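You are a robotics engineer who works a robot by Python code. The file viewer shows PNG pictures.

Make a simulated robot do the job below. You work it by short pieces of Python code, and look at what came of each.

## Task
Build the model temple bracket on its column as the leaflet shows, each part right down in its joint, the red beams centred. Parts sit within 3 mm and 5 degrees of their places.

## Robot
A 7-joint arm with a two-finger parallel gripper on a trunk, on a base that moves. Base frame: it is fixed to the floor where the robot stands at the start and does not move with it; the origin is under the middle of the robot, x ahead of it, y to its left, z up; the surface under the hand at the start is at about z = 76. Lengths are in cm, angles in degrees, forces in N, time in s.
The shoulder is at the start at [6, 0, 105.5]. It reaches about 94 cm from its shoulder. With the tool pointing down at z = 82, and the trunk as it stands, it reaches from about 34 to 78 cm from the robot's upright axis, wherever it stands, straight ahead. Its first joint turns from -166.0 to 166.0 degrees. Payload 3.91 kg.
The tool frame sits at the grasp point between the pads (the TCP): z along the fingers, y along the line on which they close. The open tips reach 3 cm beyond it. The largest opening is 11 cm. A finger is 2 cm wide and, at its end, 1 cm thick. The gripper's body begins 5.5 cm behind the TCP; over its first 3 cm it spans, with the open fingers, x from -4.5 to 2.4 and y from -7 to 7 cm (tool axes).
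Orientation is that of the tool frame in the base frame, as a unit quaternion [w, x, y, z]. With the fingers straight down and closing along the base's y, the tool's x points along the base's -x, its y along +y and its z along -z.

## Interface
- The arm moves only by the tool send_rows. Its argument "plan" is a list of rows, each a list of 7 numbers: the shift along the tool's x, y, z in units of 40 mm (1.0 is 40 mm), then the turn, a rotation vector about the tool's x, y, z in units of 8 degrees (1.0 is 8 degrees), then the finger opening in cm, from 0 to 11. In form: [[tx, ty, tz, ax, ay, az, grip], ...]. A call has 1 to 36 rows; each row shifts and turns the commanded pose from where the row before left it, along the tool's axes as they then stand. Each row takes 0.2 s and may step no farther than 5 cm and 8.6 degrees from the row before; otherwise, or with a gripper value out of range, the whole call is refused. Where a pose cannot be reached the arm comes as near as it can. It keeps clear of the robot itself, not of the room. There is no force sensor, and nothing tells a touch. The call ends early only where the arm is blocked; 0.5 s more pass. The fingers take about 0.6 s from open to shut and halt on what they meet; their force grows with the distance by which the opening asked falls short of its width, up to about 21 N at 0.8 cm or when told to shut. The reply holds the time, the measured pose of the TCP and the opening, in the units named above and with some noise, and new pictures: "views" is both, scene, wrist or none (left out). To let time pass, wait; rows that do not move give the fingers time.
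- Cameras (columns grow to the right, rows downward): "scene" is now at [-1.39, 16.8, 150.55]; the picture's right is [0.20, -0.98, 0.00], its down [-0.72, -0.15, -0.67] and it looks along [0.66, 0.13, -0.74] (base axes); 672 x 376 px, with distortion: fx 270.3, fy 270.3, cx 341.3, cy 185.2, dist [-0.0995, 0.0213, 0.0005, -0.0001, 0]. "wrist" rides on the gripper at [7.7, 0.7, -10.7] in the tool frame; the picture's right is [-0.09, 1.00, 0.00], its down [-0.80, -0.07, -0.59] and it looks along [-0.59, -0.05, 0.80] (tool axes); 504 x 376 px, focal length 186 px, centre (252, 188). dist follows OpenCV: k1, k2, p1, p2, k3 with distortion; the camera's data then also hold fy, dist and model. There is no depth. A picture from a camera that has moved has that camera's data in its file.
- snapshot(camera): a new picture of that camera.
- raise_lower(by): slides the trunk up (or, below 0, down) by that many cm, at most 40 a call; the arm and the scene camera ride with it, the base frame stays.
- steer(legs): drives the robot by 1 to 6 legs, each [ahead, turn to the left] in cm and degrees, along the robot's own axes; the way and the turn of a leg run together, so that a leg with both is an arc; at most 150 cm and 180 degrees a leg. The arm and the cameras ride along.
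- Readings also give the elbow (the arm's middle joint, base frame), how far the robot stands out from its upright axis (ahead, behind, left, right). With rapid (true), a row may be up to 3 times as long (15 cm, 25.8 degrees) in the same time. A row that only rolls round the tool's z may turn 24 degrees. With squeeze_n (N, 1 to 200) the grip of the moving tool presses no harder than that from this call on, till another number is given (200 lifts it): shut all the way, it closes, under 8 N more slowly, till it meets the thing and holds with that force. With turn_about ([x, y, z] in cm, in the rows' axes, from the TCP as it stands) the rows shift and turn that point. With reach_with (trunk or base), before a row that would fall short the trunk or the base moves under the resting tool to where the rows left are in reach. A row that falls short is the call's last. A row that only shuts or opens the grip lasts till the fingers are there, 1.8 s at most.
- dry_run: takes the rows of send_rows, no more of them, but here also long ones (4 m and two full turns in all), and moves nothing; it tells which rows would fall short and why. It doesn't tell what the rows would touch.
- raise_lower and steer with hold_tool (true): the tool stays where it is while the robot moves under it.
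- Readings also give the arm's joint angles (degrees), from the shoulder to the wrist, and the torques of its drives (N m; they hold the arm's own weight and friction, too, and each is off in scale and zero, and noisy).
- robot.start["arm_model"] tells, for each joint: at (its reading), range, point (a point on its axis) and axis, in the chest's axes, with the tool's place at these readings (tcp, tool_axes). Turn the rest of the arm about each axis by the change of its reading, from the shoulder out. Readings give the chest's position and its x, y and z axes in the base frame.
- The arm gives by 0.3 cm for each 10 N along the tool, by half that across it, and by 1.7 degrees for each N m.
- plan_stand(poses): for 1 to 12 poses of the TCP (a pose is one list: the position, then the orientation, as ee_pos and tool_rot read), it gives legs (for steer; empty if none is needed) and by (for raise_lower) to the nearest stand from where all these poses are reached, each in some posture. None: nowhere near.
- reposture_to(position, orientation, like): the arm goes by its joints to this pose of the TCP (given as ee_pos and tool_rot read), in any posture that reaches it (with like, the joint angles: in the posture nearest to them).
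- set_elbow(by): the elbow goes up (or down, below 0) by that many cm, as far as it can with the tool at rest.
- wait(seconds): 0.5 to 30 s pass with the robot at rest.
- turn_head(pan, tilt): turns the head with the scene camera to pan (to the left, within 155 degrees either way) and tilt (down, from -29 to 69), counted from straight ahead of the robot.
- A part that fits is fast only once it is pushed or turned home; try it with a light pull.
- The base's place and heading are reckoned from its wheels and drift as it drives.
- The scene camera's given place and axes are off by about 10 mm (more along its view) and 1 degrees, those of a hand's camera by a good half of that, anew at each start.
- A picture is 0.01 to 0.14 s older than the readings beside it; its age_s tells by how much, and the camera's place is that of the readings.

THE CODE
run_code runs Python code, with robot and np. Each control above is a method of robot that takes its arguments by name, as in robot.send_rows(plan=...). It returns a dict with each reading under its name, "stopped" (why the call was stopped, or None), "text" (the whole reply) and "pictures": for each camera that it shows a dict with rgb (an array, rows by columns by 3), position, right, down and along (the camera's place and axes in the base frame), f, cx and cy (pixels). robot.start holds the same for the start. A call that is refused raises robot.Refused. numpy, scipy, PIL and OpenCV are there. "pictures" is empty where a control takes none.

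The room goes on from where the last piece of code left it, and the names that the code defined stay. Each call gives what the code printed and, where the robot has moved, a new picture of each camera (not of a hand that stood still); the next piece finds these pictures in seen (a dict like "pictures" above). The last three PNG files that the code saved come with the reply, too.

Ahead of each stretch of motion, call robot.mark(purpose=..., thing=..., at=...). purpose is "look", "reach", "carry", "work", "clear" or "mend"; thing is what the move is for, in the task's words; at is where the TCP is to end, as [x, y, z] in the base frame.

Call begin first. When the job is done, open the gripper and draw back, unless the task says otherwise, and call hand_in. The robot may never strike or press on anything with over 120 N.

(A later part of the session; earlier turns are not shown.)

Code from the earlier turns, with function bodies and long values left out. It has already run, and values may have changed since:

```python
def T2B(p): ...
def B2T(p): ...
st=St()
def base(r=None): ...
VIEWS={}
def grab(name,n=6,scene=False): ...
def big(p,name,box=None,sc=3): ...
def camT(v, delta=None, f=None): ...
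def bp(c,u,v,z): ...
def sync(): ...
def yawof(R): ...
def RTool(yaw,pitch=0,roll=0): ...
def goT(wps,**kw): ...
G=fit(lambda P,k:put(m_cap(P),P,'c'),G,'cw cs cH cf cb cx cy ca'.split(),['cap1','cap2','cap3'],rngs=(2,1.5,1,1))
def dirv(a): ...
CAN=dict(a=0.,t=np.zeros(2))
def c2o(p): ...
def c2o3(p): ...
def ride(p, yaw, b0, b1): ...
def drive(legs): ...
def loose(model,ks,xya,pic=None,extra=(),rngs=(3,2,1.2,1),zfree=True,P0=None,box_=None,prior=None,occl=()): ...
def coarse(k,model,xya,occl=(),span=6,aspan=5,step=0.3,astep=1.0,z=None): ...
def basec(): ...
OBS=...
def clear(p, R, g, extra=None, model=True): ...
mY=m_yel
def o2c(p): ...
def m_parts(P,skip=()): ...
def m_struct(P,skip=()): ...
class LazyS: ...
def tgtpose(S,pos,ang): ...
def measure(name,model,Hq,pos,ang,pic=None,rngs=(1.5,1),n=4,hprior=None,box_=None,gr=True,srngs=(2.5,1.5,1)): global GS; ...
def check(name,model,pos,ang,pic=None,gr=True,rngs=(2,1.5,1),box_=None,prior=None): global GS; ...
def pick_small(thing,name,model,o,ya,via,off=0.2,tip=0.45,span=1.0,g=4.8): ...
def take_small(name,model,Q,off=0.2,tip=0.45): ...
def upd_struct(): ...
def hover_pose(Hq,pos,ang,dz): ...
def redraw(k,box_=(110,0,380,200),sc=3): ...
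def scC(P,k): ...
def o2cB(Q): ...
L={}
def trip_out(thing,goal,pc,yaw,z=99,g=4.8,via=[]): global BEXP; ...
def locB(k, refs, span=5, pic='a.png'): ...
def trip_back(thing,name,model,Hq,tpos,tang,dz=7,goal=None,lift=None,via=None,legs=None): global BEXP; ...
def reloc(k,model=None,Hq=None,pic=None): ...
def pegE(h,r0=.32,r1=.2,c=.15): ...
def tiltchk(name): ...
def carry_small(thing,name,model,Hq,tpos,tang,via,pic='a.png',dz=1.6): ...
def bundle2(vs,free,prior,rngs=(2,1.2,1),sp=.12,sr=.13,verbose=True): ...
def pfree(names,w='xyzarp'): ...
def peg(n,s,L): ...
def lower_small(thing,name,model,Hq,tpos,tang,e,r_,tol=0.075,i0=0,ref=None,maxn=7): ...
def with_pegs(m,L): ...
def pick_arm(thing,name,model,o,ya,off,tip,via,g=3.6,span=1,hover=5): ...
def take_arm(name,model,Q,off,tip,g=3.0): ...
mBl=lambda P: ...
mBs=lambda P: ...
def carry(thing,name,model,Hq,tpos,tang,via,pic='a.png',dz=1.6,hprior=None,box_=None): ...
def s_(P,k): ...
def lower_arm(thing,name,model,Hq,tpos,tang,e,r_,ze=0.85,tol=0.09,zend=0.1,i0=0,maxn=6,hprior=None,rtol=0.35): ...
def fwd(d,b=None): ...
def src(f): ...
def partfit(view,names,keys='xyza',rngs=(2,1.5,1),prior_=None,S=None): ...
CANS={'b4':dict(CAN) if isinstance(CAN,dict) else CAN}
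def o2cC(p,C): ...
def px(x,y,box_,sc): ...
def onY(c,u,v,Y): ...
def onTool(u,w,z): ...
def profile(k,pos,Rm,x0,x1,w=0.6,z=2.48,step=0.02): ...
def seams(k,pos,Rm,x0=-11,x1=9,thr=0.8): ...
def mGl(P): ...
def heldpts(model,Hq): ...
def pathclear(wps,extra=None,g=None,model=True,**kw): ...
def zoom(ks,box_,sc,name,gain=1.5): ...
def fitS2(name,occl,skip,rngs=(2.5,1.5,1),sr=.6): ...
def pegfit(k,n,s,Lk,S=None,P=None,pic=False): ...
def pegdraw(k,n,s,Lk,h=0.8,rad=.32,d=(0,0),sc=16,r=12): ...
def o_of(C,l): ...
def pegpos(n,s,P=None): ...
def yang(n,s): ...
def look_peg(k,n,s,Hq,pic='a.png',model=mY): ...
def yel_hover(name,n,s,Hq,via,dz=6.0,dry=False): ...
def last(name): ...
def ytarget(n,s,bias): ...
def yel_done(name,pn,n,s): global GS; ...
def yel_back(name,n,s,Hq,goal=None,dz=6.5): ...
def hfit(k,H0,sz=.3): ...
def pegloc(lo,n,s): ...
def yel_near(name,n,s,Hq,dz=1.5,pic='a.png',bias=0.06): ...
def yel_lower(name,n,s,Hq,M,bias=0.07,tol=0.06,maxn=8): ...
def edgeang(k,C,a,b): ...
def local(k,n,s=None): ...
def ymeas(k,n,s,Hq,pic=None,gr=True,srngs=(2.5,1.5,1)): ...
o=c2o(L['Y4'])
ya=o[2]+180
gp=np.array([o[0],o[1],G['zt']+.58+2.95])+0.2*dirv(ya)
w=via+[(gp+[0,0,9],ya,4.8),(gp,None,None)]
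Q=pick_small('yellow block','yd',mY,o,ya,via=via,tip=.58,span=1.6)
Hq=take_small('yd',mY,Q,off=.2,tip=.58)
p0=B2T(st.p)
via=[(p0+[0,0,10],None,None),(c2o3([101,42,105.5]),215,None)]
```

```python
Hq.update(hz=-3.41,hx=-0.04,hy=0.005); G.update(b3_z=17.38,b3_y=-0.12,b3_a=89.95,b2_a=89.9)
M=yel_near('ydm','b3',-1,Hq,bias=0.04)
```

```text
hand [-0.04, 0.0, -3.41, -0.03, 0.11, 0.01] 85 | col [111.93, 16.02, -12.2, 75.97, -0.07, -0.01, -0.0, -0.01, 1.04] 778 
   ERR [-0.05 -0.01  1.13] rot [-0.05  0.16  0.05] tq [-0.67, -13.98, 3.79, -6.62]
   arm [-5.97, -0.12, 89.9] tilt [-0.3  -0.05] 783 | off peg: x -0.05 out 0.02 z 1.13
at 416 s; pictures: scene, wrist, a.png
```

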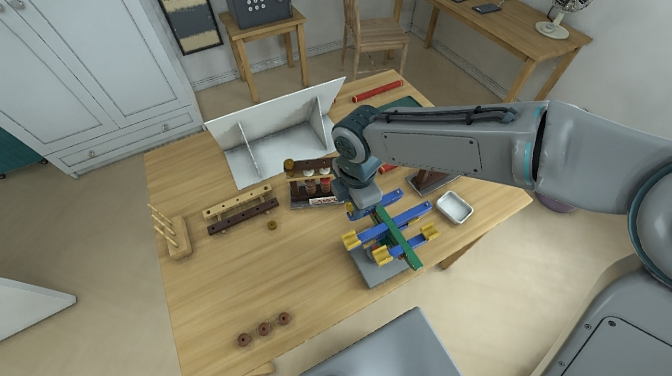

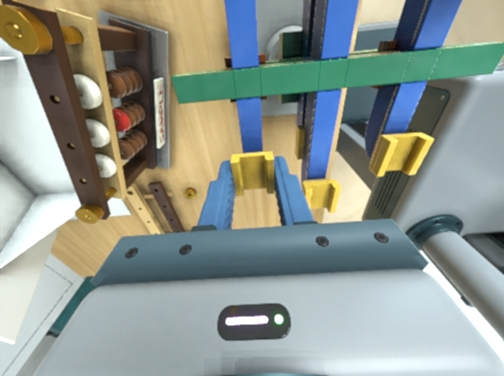

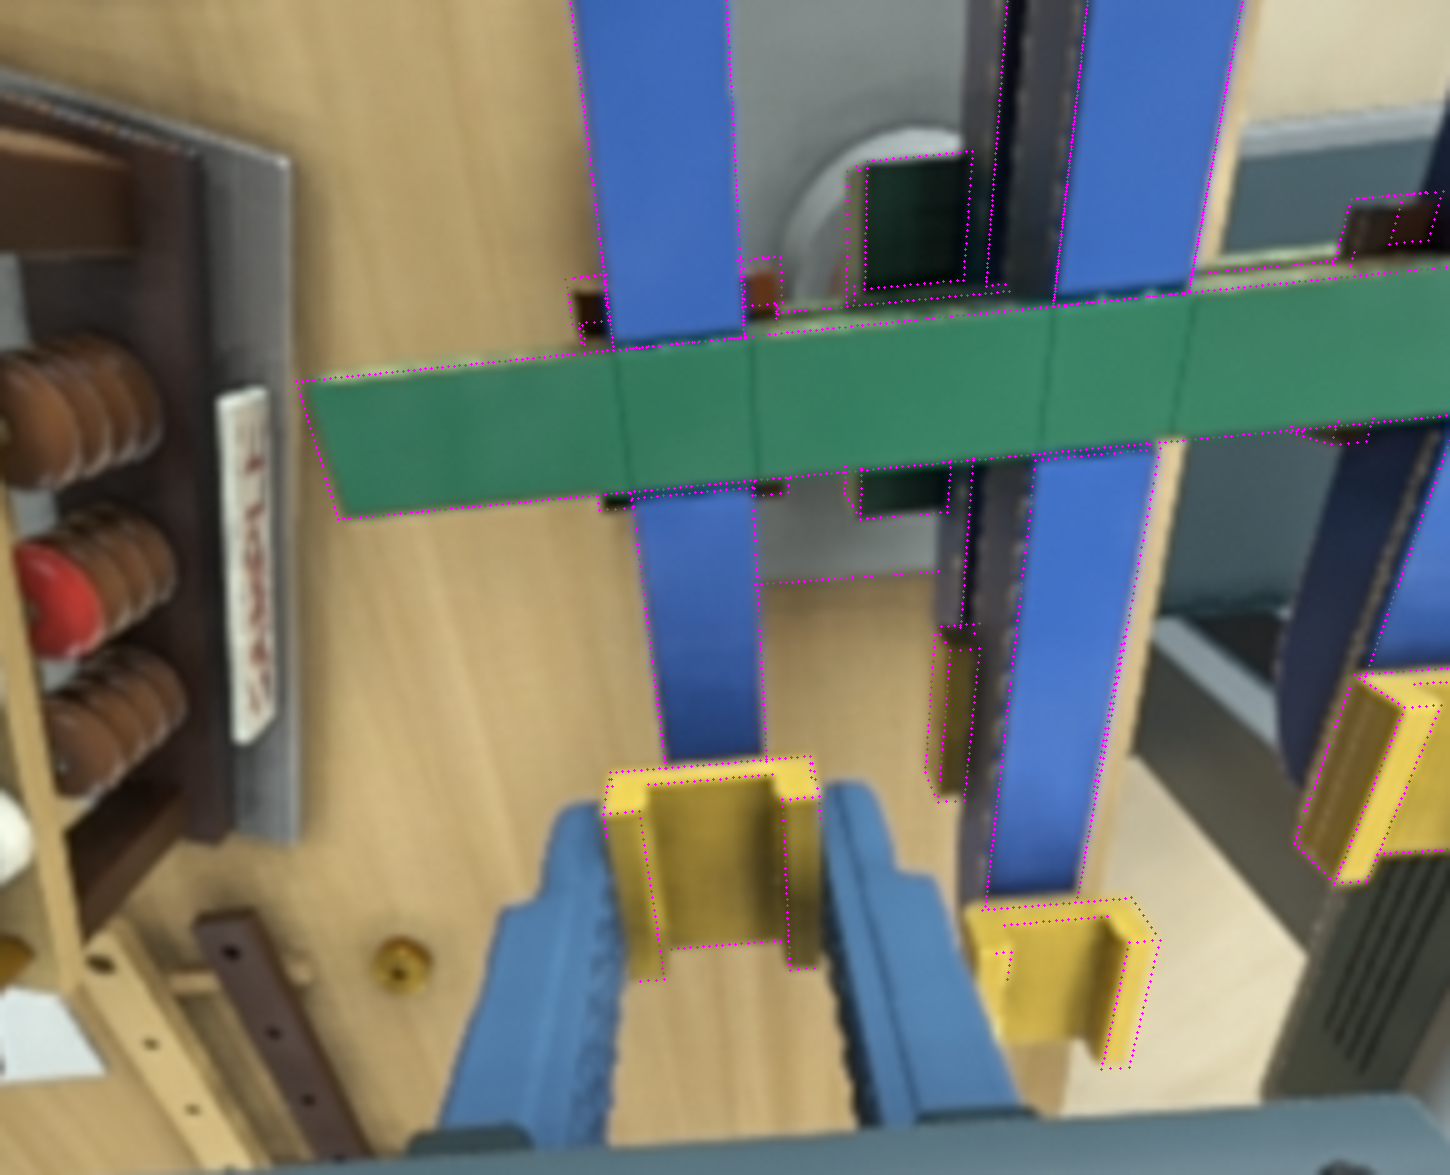

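```python
ok,M=yel_lower('ydl','b3',-1,Hq,M,bias=0.05); print(ok)
M=ymeas(M['k'],'b3',-1,Hq,'a.png',gr=False)
```

```text
hand [-0.04, 0.01, -3.41, -0.02, 0.11, 0.0] 84 | col [111.91, 16.03, -12.12, 75.92, -0.19, -0.23, -0.0, -0.01, 0.86] 767 
   ERR [-0.09  0.03  0.62] rot [ 0.46 -0.02  0.02] tq [-0.62, -13.33, 3.72, -6.22]
   arm [-5.97, -0.12, 89.89] tilt [-0.34 -0.5 ] 725 | off peg: x -0.09 out -0.01 z 0.62
 hand [-0.04, 0.01, -3.41, -0.03, 0.11, -0.0] 83 | col [111.96, 16.15, -12.03, 75.96, 0.09, 0.07, -0.0, -0.0, 0.72] 653 
   ERR [-0.04 -0.07  0.08] rot [ 0.22 -0.35  0.19] tq [-0.17, -13.99, 4.55, -6.89]
   arm [-5.97, -0.11, 89.9] tilt [-0.4  -0.42] 768 | off peg: x -0.02 out 0.08 z 0.08
True
 hand [-0.04, 0.01, -3.41, -0.03, 0.11, -0.0] 83 | col [111.96, 16.15, -12.03, 75.96, 0.09, 0.07, -0.0, -0.0, 0.72] 653 
   ERR [-0.04 -0.07  0.08] rot [ 0.22 -0.35  0.19] tq [-0.17, -13.99, 4.55, -6.89]
   arm [-5.97, -0.11, 89.9] tilt [-0.4  -0.42] 768 | off peg: x -0.02 out 0.08 z 0.08
at 417 s; pictures: scene, wrist, a.png
```

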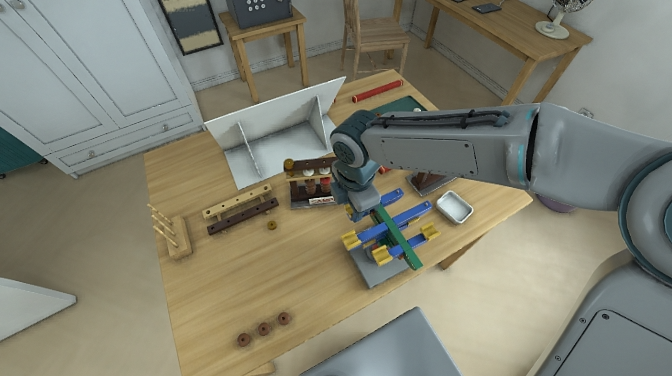

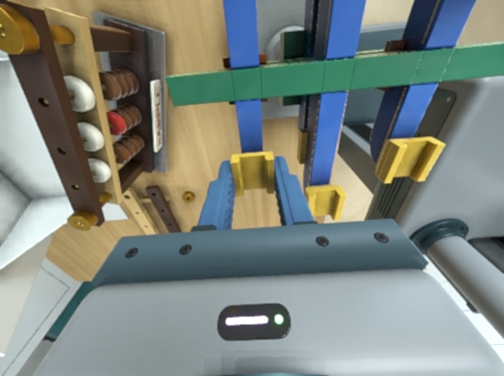

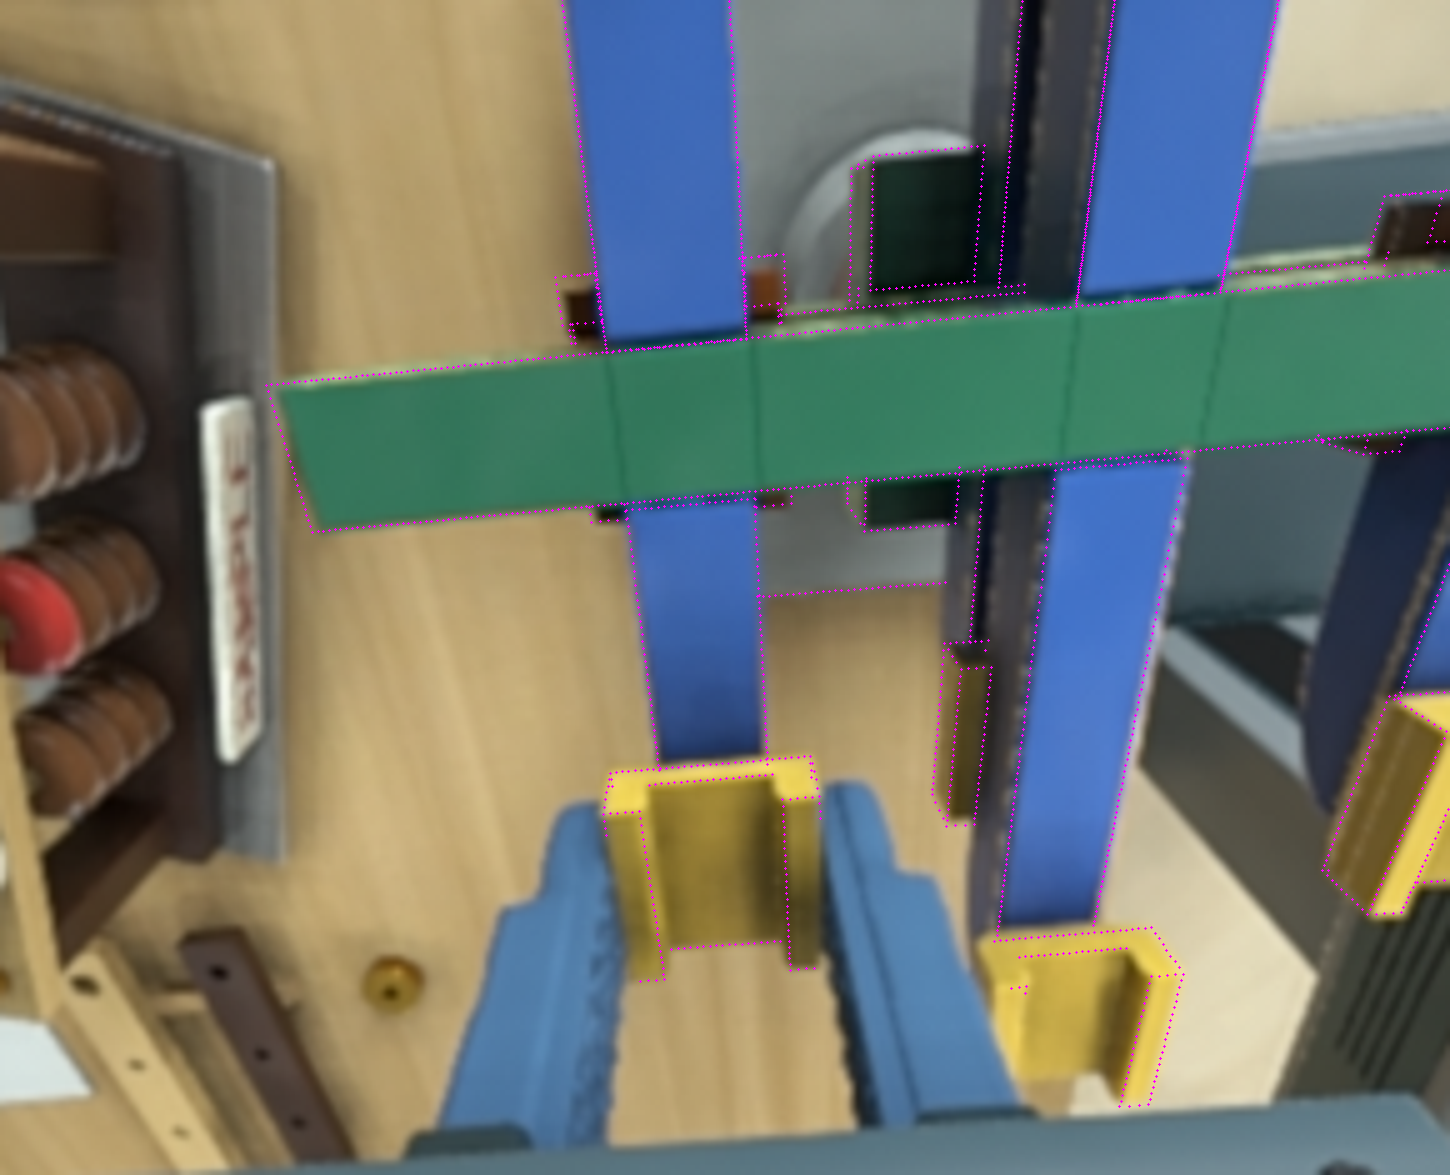

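```python
yel_done('ydk','y6','b3',-1)
for n in('Y5','Y6'):
    o=c2o(L[n]); 
    for k in('yck','ycn','ych'):
        try:
            x=coarse(k,mY(G),tuple(o),span=2.5,aspan=16,step=.2,astep=2); print(n,k,o2c(x).round(1))
        except Exception as ex: print(n,k,ex)
big(VIEWS['yds_s'],'b.png',(330,80,520,200),7)
for k,v in OBS.items(): v=np.array(v); print(k,v.min(0).round(1),v.max(0).round(1))
```

```text
col [111.78, 16.09, -12.47, 76.05, 0.35, 0.34, 0.04, 0.02, 1.0] SITS {'ex': (-0.02, 0.03), 'ey': (-0.06, 0.05), 'ez': (-0.25, 0.11), 'ea': (0.7, 0.61), 'er': (0.59, 0.86), 'ep': (-0.19, 0.9)} 90
(array([0.43846512, 0.1694849 ]), 757)
b2 {'x': (0.0, 0.01), 'y': (-0.11, 0.01), 'a': (89.6, 0.14)} 78
b3 {'x': (-5.97, 0.01), 'y': (-0.14, 0.02), 'a': (89.97, 0.12)} 130
b4 {'x': (6.02, 0.01), 'y': (-0.11, 0.01), 'a': (89.82, 0.2)} 69
g2 {'x': (-0.04, 0.02), 'y': (-0.07, 0.01), 'a': (180.08, 0.06)} 90
coarse [  0.    96.23  67.2  106.58]
Y5 yck [ 74.2  64.9 115.7]
coarse [  0.    96.23  67.2  106.58]
Y5 ycn [ 74.2  64.9 115.7]
coarse [  0.    96.23  67.2  106.58]
Y5 ych [ 74.2  64.9 115.7]
coarse [  9.13  81.66  34.51 -19.1 ]
Y6 yck [ 65.   30.3 -10. ]
coarse [  8.65  81.46  34.51 -21.1 ]
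Y6 ycn [ 64.8  30.3 -12. ]
coarse [  8.43  82.06  34.31 -21.1 ]
Y6 ych [ 65.4  30.1 -12. ]
abacus [66.6  2.2 75.7] [77.8 24.2 93.8]
abase [65.1  1.1 75.7] [80.9 25.3 78.5]
rod1 [83.5 40.2 75.7] [85.7 42.4 87. ]
rod1t [84.2 40.7 75.7] [85.2 41.7 94.2]
rod2 [83.7 59.1 75.7] [85.9 61.3 87. ]
rod2t [84.4 59.7 75.7] [85.4 60.7 94.2]
fbase [80.5 39.1 75.7] [88.9 62.3 78.3]
tray [92.1 41.4 75.7] [103.3  50.2  78.3]
leaf [ 38.  -11.2  75.7] [ 57.   31.5 101.2]
rods [ 60.5 -33.2  75.7] [ 69.5 -32.2  91. ]
holder [ 59.  -35.3  75.7] [ 71.4 -29.9  79. ]
beads [46.5 37.3 75.7] [67.5 67.7 77.8]
ladder [ 60.1 -22.8  75.7] [69.5 -0.6 79.5]
at 419 s; pictures: scene, wrist, a.png, b.png
```

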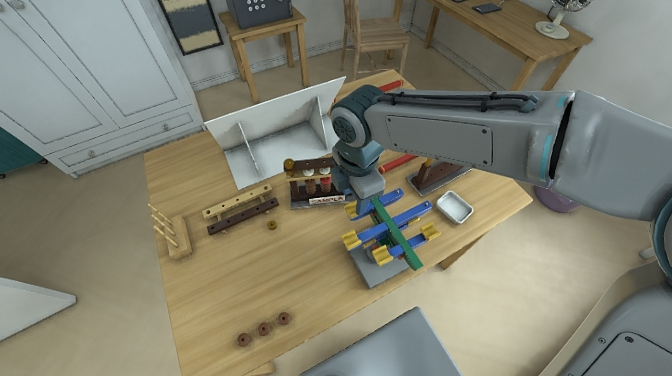

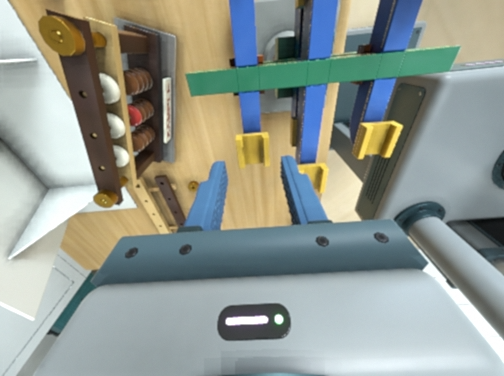

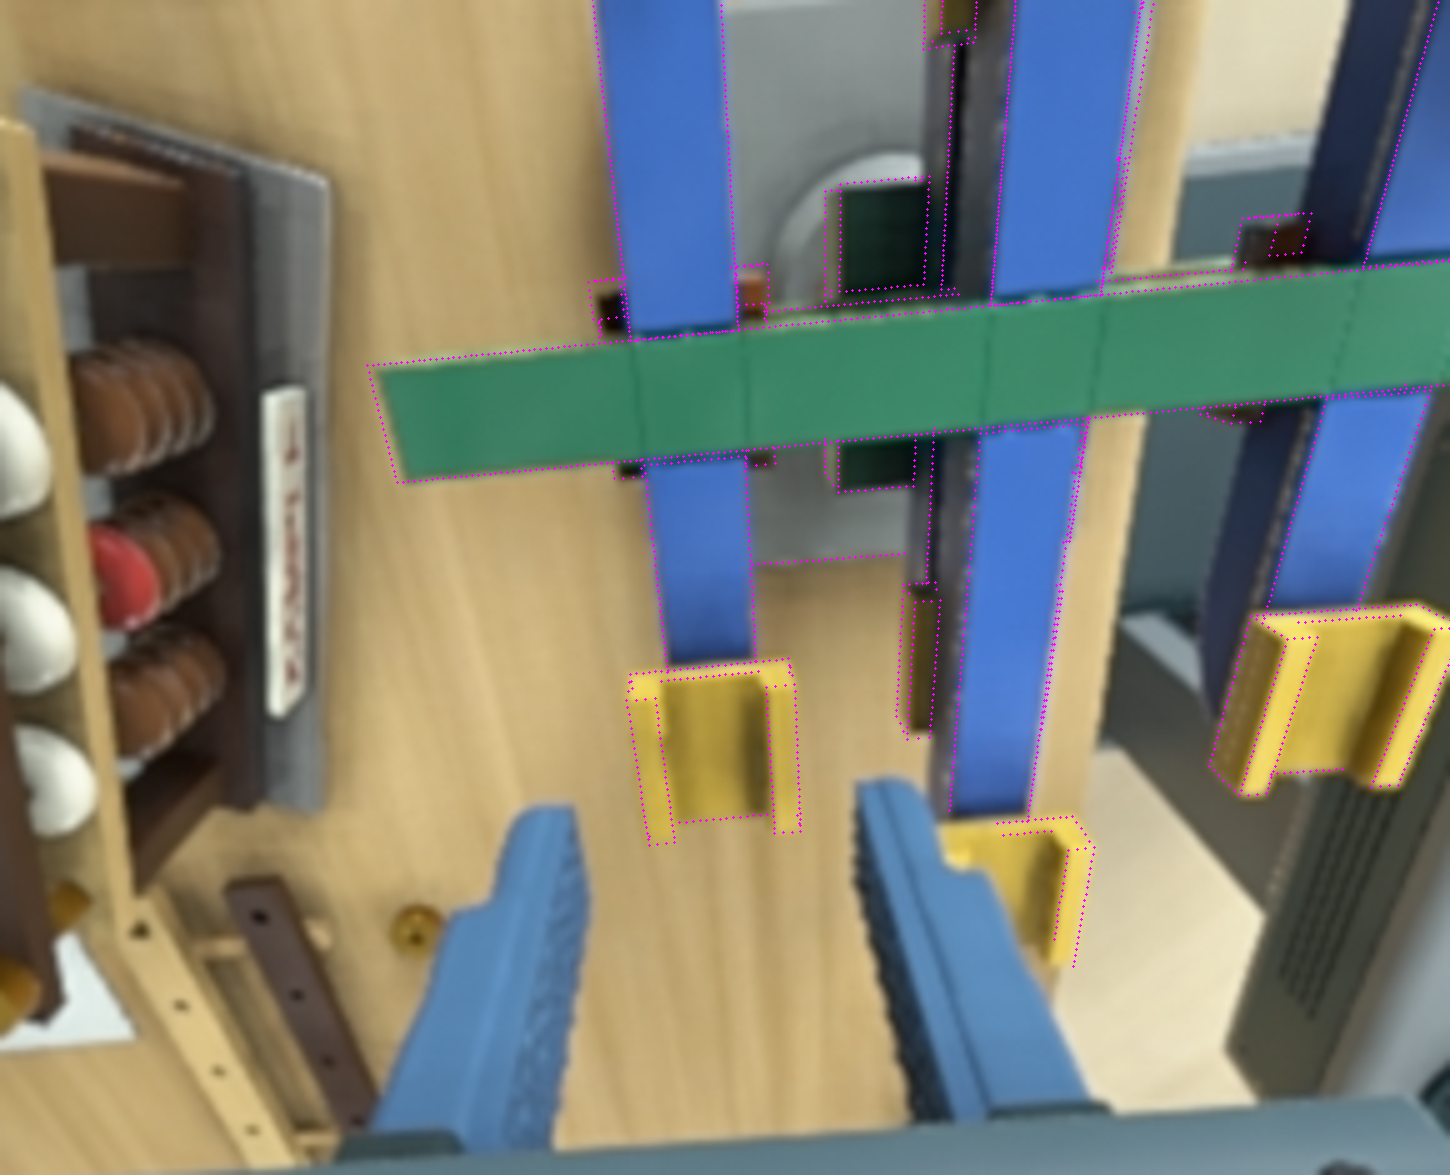

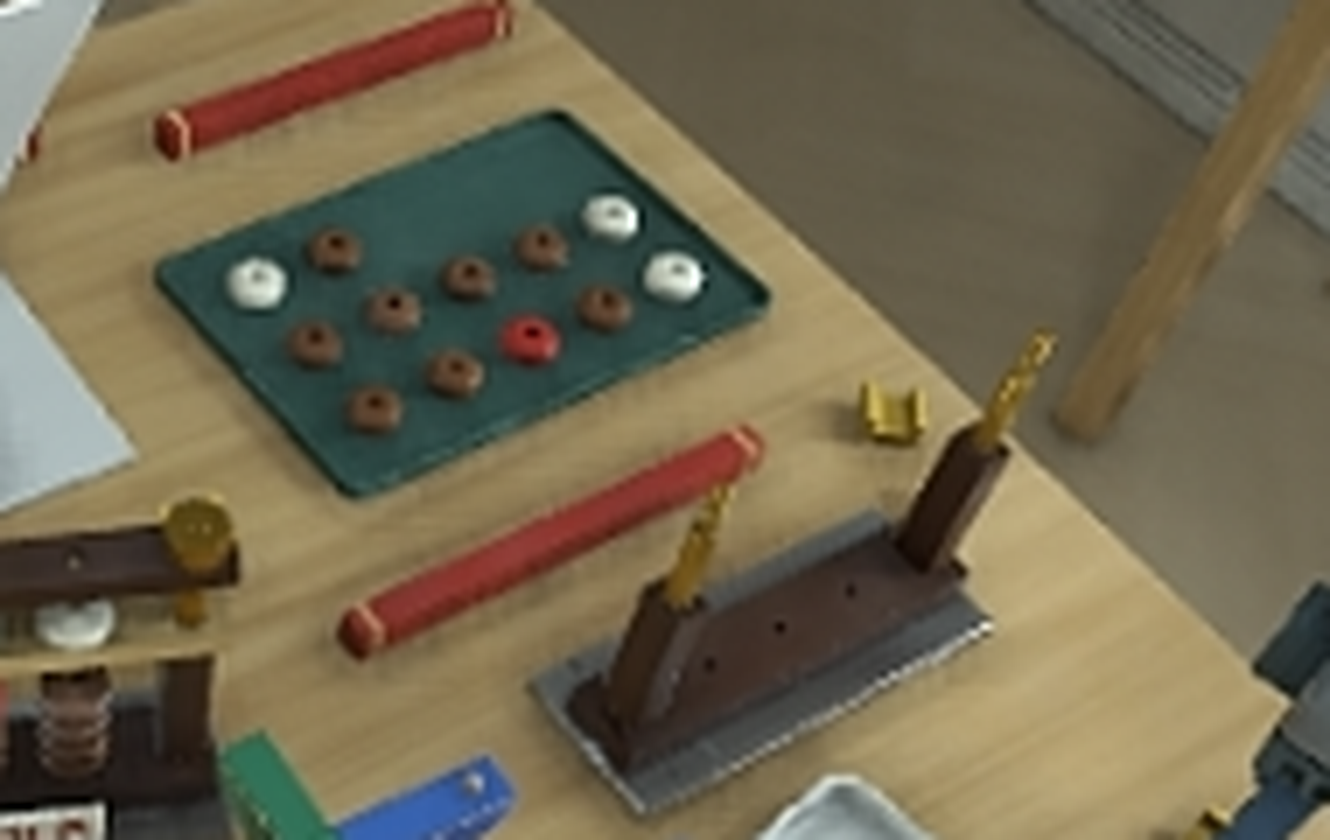

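```python
am=robot.start['arm_model']; print(am)
for n,yaws in(('Y6',(170,-10,80,260)),('Y5',(131.7,-48.3,41.7,221.7))):
    for y in yaws: print(n,y,clear(np.r_[L[n][:2],79.25],RTool(y),4.8))
for y in(89,269):
    for yy in(42,46.4,50): print('R3',y,yy,clear(np.array([74,yy,79.9]),RTool(y),3.4))
print(st.r['elbow'],st.r['chest position'],basec())
```

```text
{'at': [14.7, 12.47, -6.08, 115.41, 1.29, 52.98, -21.44], 'range': [[-164.0, 164.0], [-84.0, 118.0], [-147.0, 147.0], [2.0, 147.0], [-164.0, 164.0], [-115.0, 115.0], [-172.0, 172.0]], 'point': [[7.41, 0.0, -16.4], [7.66, 0.0, -0.4], [10.21, -0.63, 10.69], [19.61, -3.41, 35.71], [29.97, -7.42, 31.66], [47.22, -14.37, 16.81], [47.0, -14.36, 9.81]], 'axis': [[-0.0158, 0.0, -0.9999], [0.2538, 0.9673, -0.004], [0.2242, -0.0548, 0.973], [0.352, 0.9356, -0.0284], [0.7247, -0.2916, -0.6243], [0.3653, 0.9308, -0.0108], [-0.0303, 0.0003, -0.9995]], 'slides': [False, False, False, False, False, False, False], 'tcp': [46.6, -14.36, -3.69], 'tool_axes': [[-0.9995, -0.0001, 0.0303], [-0.0001, 1.0, 0.0003], [-0.0303, 0.0003, -0.9995]]}
Y6 170 {'abacus': 1.7, 'beads': 3.1, 'leaf': 4.4}
Y6 -10 {'leaf': 0.1, 'beads': 3.1}
Y6 80 {'leaf': 4.0}
Y6 260 {'leaf': 3.7}
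Y5 131.7 {'rod2t': 0.4, 'rod2': 1.7}
Y5 -48.3 {}
Y5 41.7 {'fbase': 3.2, 'rod2': 4.3}
Y5 221.7 {'fbase': 3.2, 'rod2': 4.4}
R3 89 42 {'fbase': 3.3, 'beads': 3.8, 'rod1': 4.1, 'rod1t': 4.8}
R3 89 46.4 {'fbase': 3.4, 'beads': 3.7, 'rod1': 4.3}
R3 89 50 {'fbase': 3.4, 'beads': 3.7}
R3 269 42 {'fbase': 3.3, 'beads': 3.8, 'rod1': 4.1, 'rod1t': 4.8}
R3 269 46.4 {'fbase': 3.4, 'beads': 3.7, 'rod1': 4.2, 'rod1t': 4.9}
R3 269 50 {'fbase': 3.4, 'beads': 3.7}
[127.36, 53.61, 137.13] [143.09, 33.1, 105.33] [136.20172297  -3.43790428  88.20348498]
at 419 s; pictures: none, as the robot has not moved
```

```python
print(base(),st.r['robot x, y, heading'])
def arcend(b,d,a):
    h=b[2]+a/2; ch=d*np.sinc(np.radians(a)/2/np.pi); return np.r_[np.array(b[:2])+ch*dirv(h)[:2],b[2]+a]
goal=arcend(basec(),25.5,6.5); print(goal)
sync()
q,y=ride([80,65,103.5],311.7,base(),goal); print(o2cC(q,CAN),y)
p0=B2T(st.p); w=[(p0+[-0.5,3,1],None,4.8),(q,y,4.8)]
pathclear(w); goT(w,dry=True)
robot.mark(purpose='reach',thing='yellow block',at=list(T2B(c2o3([76.3,67.7,79.3]))))
r=goT(w); assert not r['stopped']
drive([[25.5,6.5]]); BEXP=goal
grab('yex',scene=True)
```

```text
[146.64799786 -10.0550845   79.1       ] [143.18, 33.26, 96.1]
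[135.55525264  22.04022316  94.70348498]
[ 85.86677231  45.53475406 103.5       ] 296.096515018078
11 rows {'model': (3.6, [91.0, 12.0, 104.0])}
11 every row is in reach
t 422.0 T [105.02  46.07 103.26] yaw -63.98 tilt [-0.12 -0.25] err [ 0.33 -0.2  -0.24] grip 4.85 J [-27.9, 60.2, 61.4, 53.5, -49.4, 87.8, -144.2] tq [-0.19, -24.38, 4.9, -5.72, -0.15, 0.1, -0.09]
stop None None base [150.34  15.87  85.2 ] chest z [-0.0004, 0.0003, 1.0]
t 424.0 T [102.66  66.92 103.27] yaw -57.85 tilt [-0.12 -0.37] err [ 0.02 -0.49 -0.23] grip 4.85 J [-27.9, 60.2, 61.4, 53.6, -49.4, 87.8, -144.1] tq [-0.39, -24.43, 5.11, -5.85, -0.2, 0.01, -0.09]
at 424 s; pictures: scene, wrist
```

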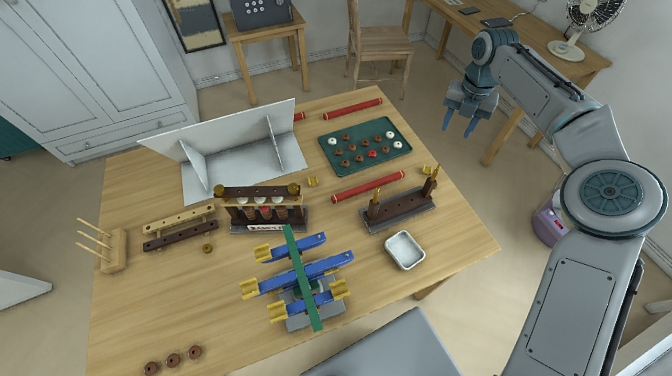

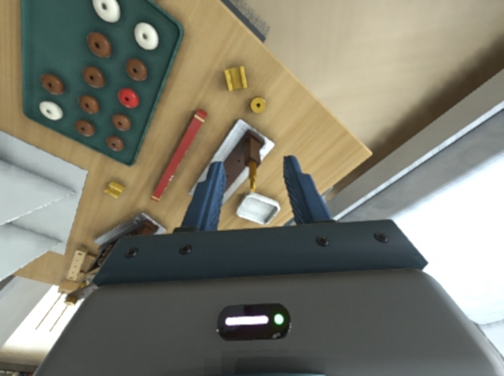

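```python
for n in('Y5','Y6'):
    o=c2o(L[n]); x=coarse('yex',mY(G),tuple(o),span=3,aspan=12,step=.2,astep=2); Q=loose(mY,['yex'],x,rngs=(1.5,1),zfree=False); print(n,o.round(1),o2c([Q['ox'],Q['oy'],Q['oa']]).round(2))
    L[n+'o']=np.array([Q['ox'],Q['oy'],Q['oa']])
big(VIEWS['yex'],'a.png',(140,50,300,215),8)
big(VIEWS['yex_s'],'b.png',(290,80,460,240),8)
```

```text
coarse [ 10.09  98.53  69.3  128.58]
ox=98.456(0.02) oy=69.280(0.02) oa=127.540(1.15)
   {'yex': (65, 0.31)}
Y5 [ 98.7  69.7 122.6] [ 76.06  67.27 136.64]
coarse [  6.18  81.96  35.01 -11.1 ]
ox=81.775(0.07) oy=34.765(0.07) oa=-15.822(3.44)
   {'yex': (27, 0.28)}
Y6 [ 81.8  34.4 -19.1] [65.05 30.55 -6.72]
at 424 s; pictures: a.png, b.png
```

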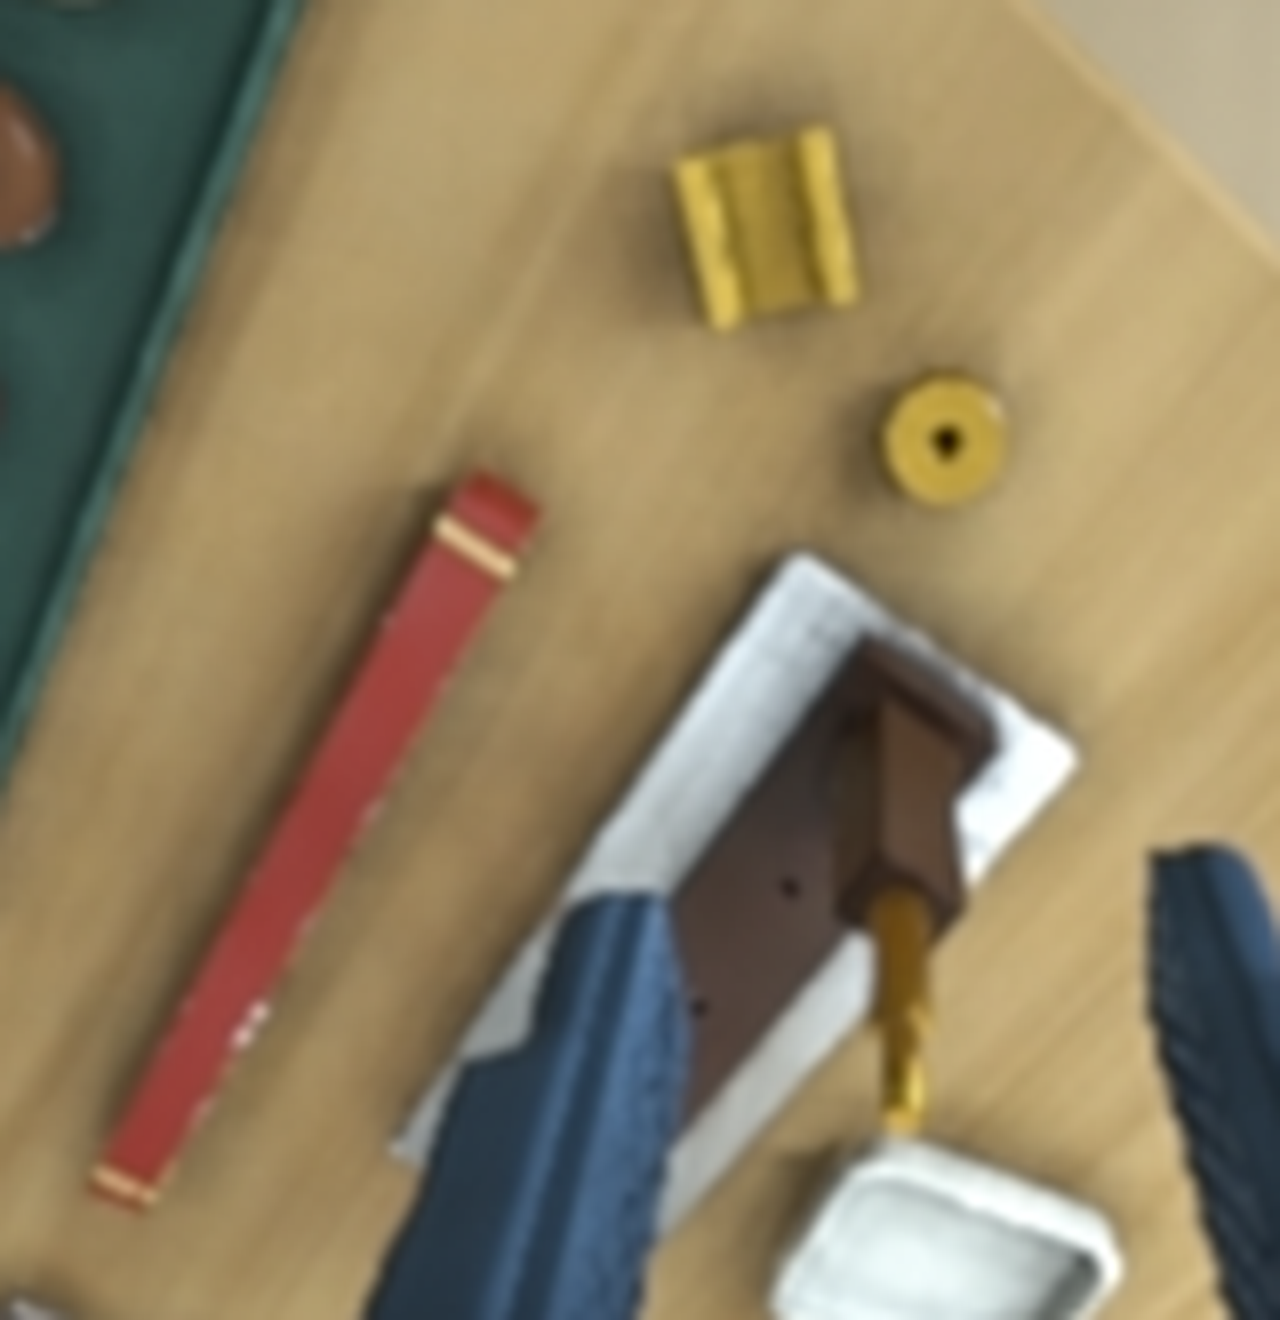

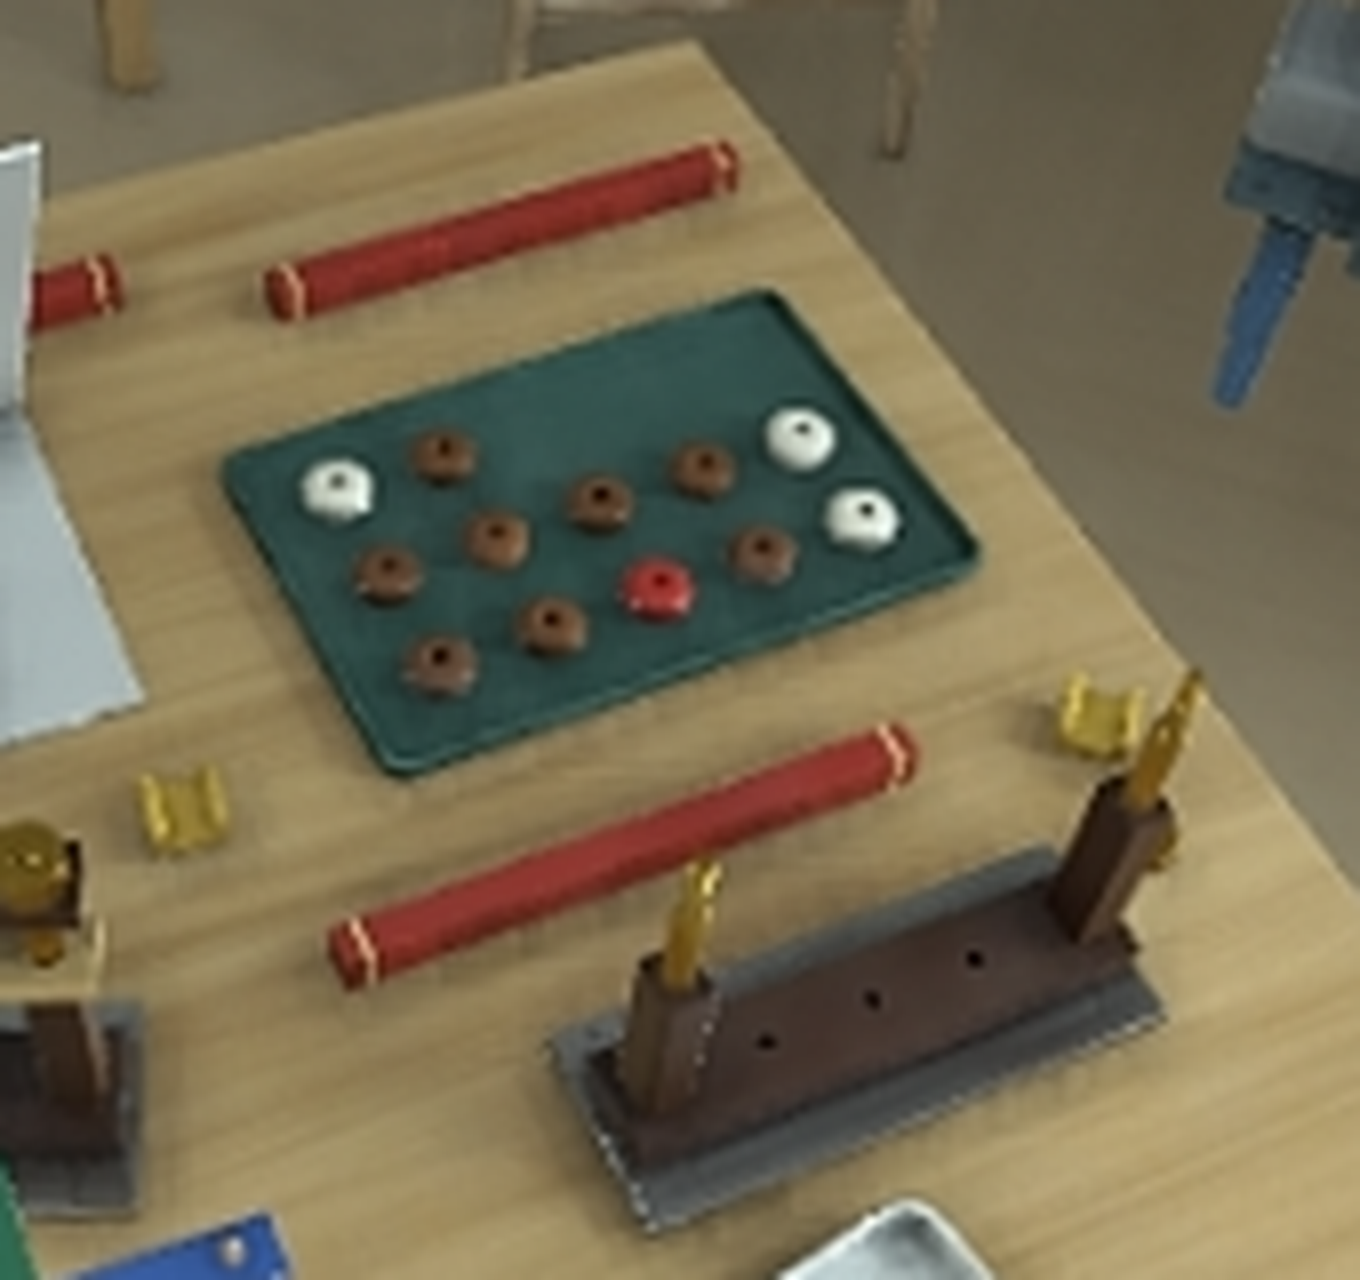

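```python
CANS['ye']={k:np.copy(v) for k,v in CAN.items()}
sync(); o=L['Y5o']; ya=o[2]+180
gp=np.array([o[0],o[1],G['zt']+.58+2.95])+0.2*dirv(ya)
w=[(gp+[0,0,17],ya,4.8),(gp+[0,0,9],ya,4.8),(gp,None,None)]; pathclear(w,model=False); goT(w,dry=True)
cw=camT(VIEWS['yex']); print('rod top',o2cC(bp(cw,*px(903,1120,(140,50),8),94.2),CAN).round(1))
```

```text
9 rows {'rod2': (5.0, [76.0, 67.0, 80.0])}
9 every row is in reach
rod top [84.7 60.1 94.2]
at 424 s; pictures: scene, wrist
```

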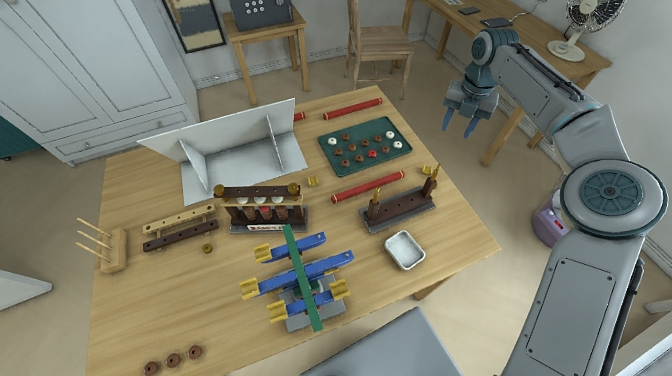

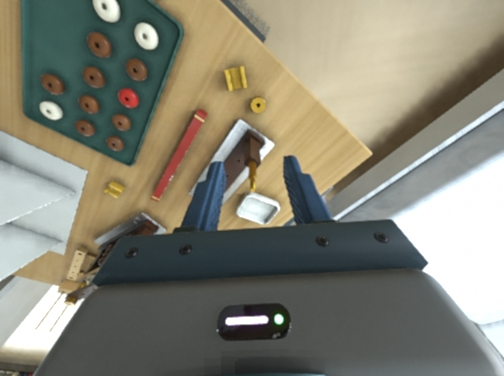

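```python
Q=pick_small('yellow block','ye',mY,o,ya,via=[(gp+[0,0,17],ya,4.8)],tip=.58,span=1.0)
print(o2cC(B2T(np.array(st.r['elbow'])),CAN))
grab('yes',n=3,scene=True); big(VIEWS['yes_s'],'b.png',(380,90,600,260),6)
```

```text
t 426.1 T [98.7  69.01 83.67] yaw -52.61 tilt [ 0.15 -0.04] err [ 0.12 -0.11 -0.06] grip 4.85 J [-34.8, 78.6, 55.5, 44.5, -56.5, 75.8, -150.7] tq [-0.25, -26.92, 4.28, -5.04, -0.22, -0.1, -0.06]
coarse [ 10.56  98.56  69.28 307.54]
ox=98.478(0.02) oy=69.272(0.03) oa=308.608(0.56) oz=75.731(0.08)
   {'yea': (84, 0.21)}
[109.17699939  55.60472114 111.        ]
at 426 s; pictures: scene, wrist, a.png, b.png
```

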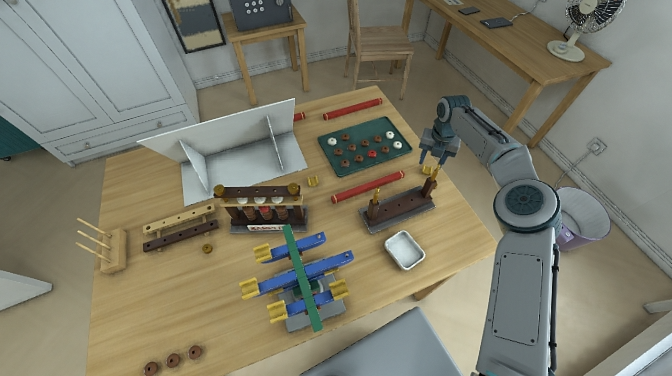

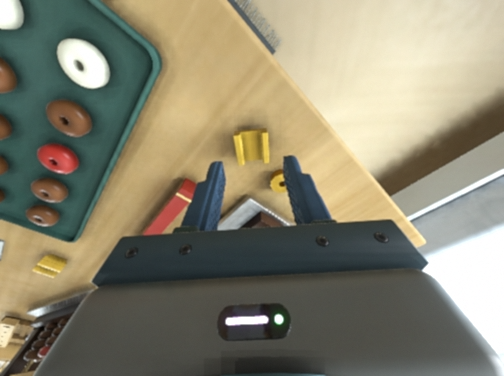

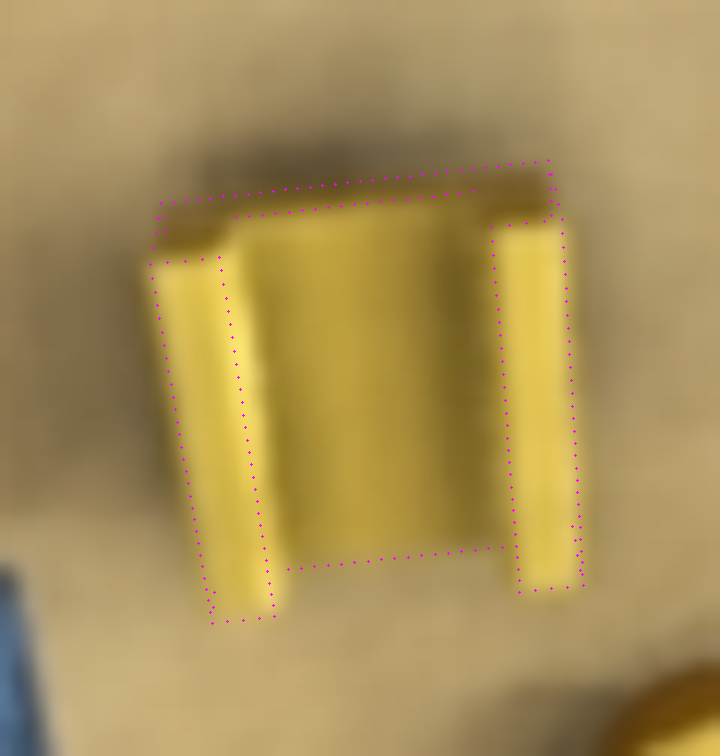

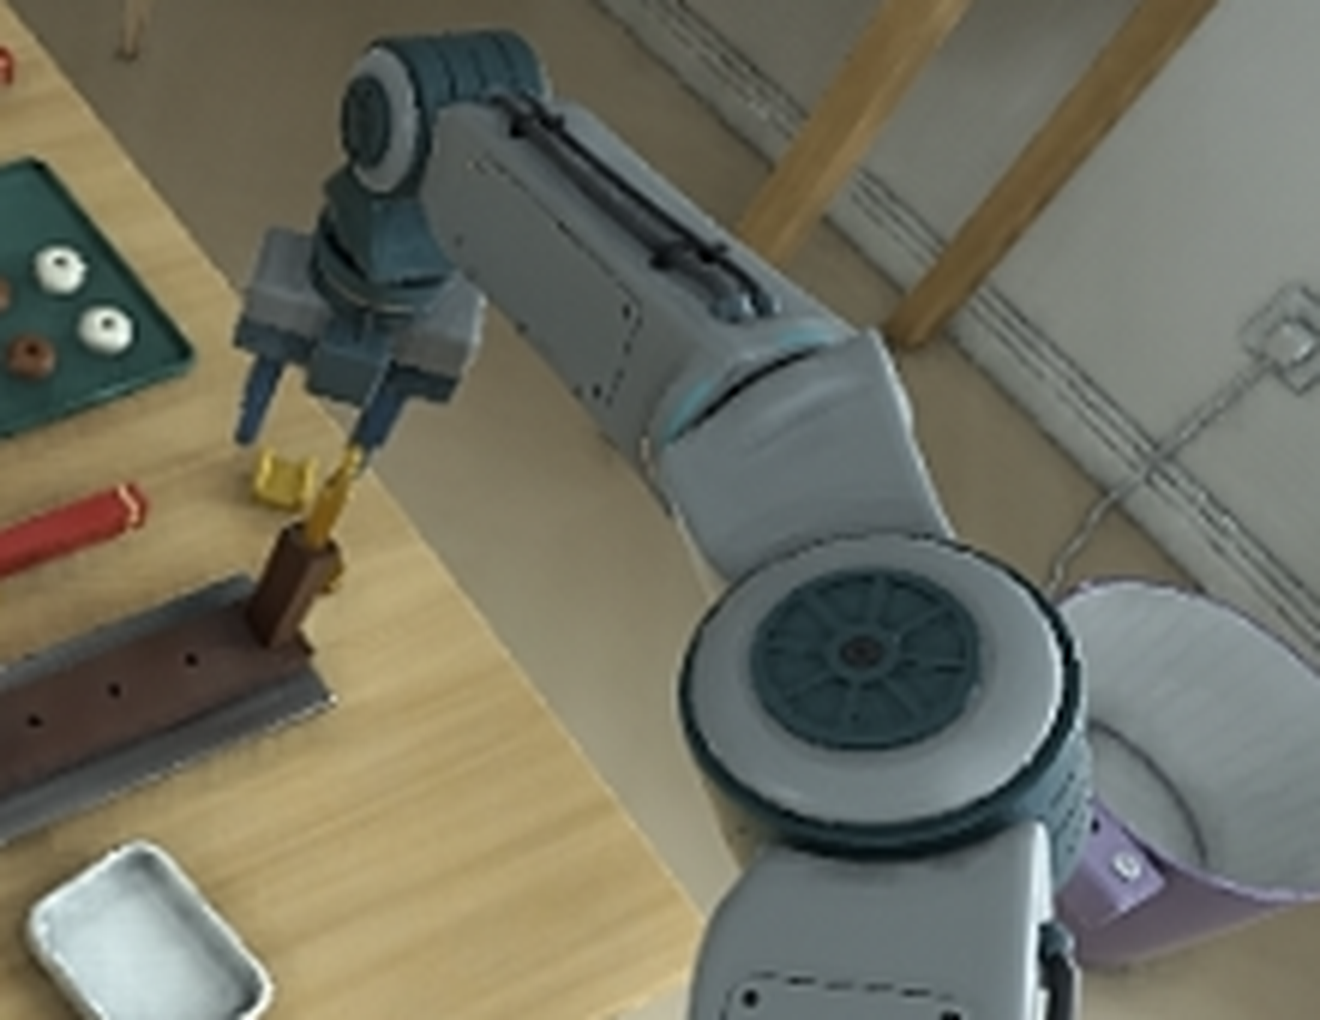

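```python
Hq=take_small('ye',mY,Q,off=.2,tip=.58); print(Hq); hfit('yec',Hq)
# carry the model's place over the short drive
p0=B2T(st.p); yw=Q['oa']
tp,tR=hover_pose(Hq,pegpos('b3',1),yang('b3',1),6.8); print(tp,yawof(tR))
via=[(p0+[0,0,13],yw,None),(c2o3([78,63,102]),yw-35,None),(c2o3([85,44,105]),yw-130,None)]
w=via+[(tp,tR,None)]; pathclear(w,heldpts(mY,Hq),blend=6); goT(w,blend=6,dry=True)
```

```text
t 428.3 T [98.55 69.03 79.25] yaw -51.09 tilt [-0.05 -0.06] err [-0.05 -0.09  0.02] grip 3.05 J [-35.8, 82.4, 54.0, 42.7, -57.2, 72.6, -152.8] tq [-0.94, -27.3, 4.43, -4.66, -0.21, -0.09, 0.0]
hx=-0.134(0.04) hy=-0.055(0.02) hz=-3.533(0.06) ha=-0.240(0.40) hp=-0.069(0.28) hr=0.084(0.29)
   {'yec': (87, 0.4)}
{'hx': -0.13383406200201045, 'hy': 0.01, 'hz': -3.5330878441946965, 'ha': 0.0, 'hp': 0, 'hr': 0}
yec {'hx': (-0.139, 0.046), 'hy': (-0.034, 0.019), 'hz': (-3.53, 0.081)} 60
[107.22382806  23.16063354 105.87308784] 78.81860071429257
37 rows {'rod2': (4.9, [76.0, 67.0, 81.0])}
37 every row is in reach
at 428 s; pictures: scene, wrist, b.png
```

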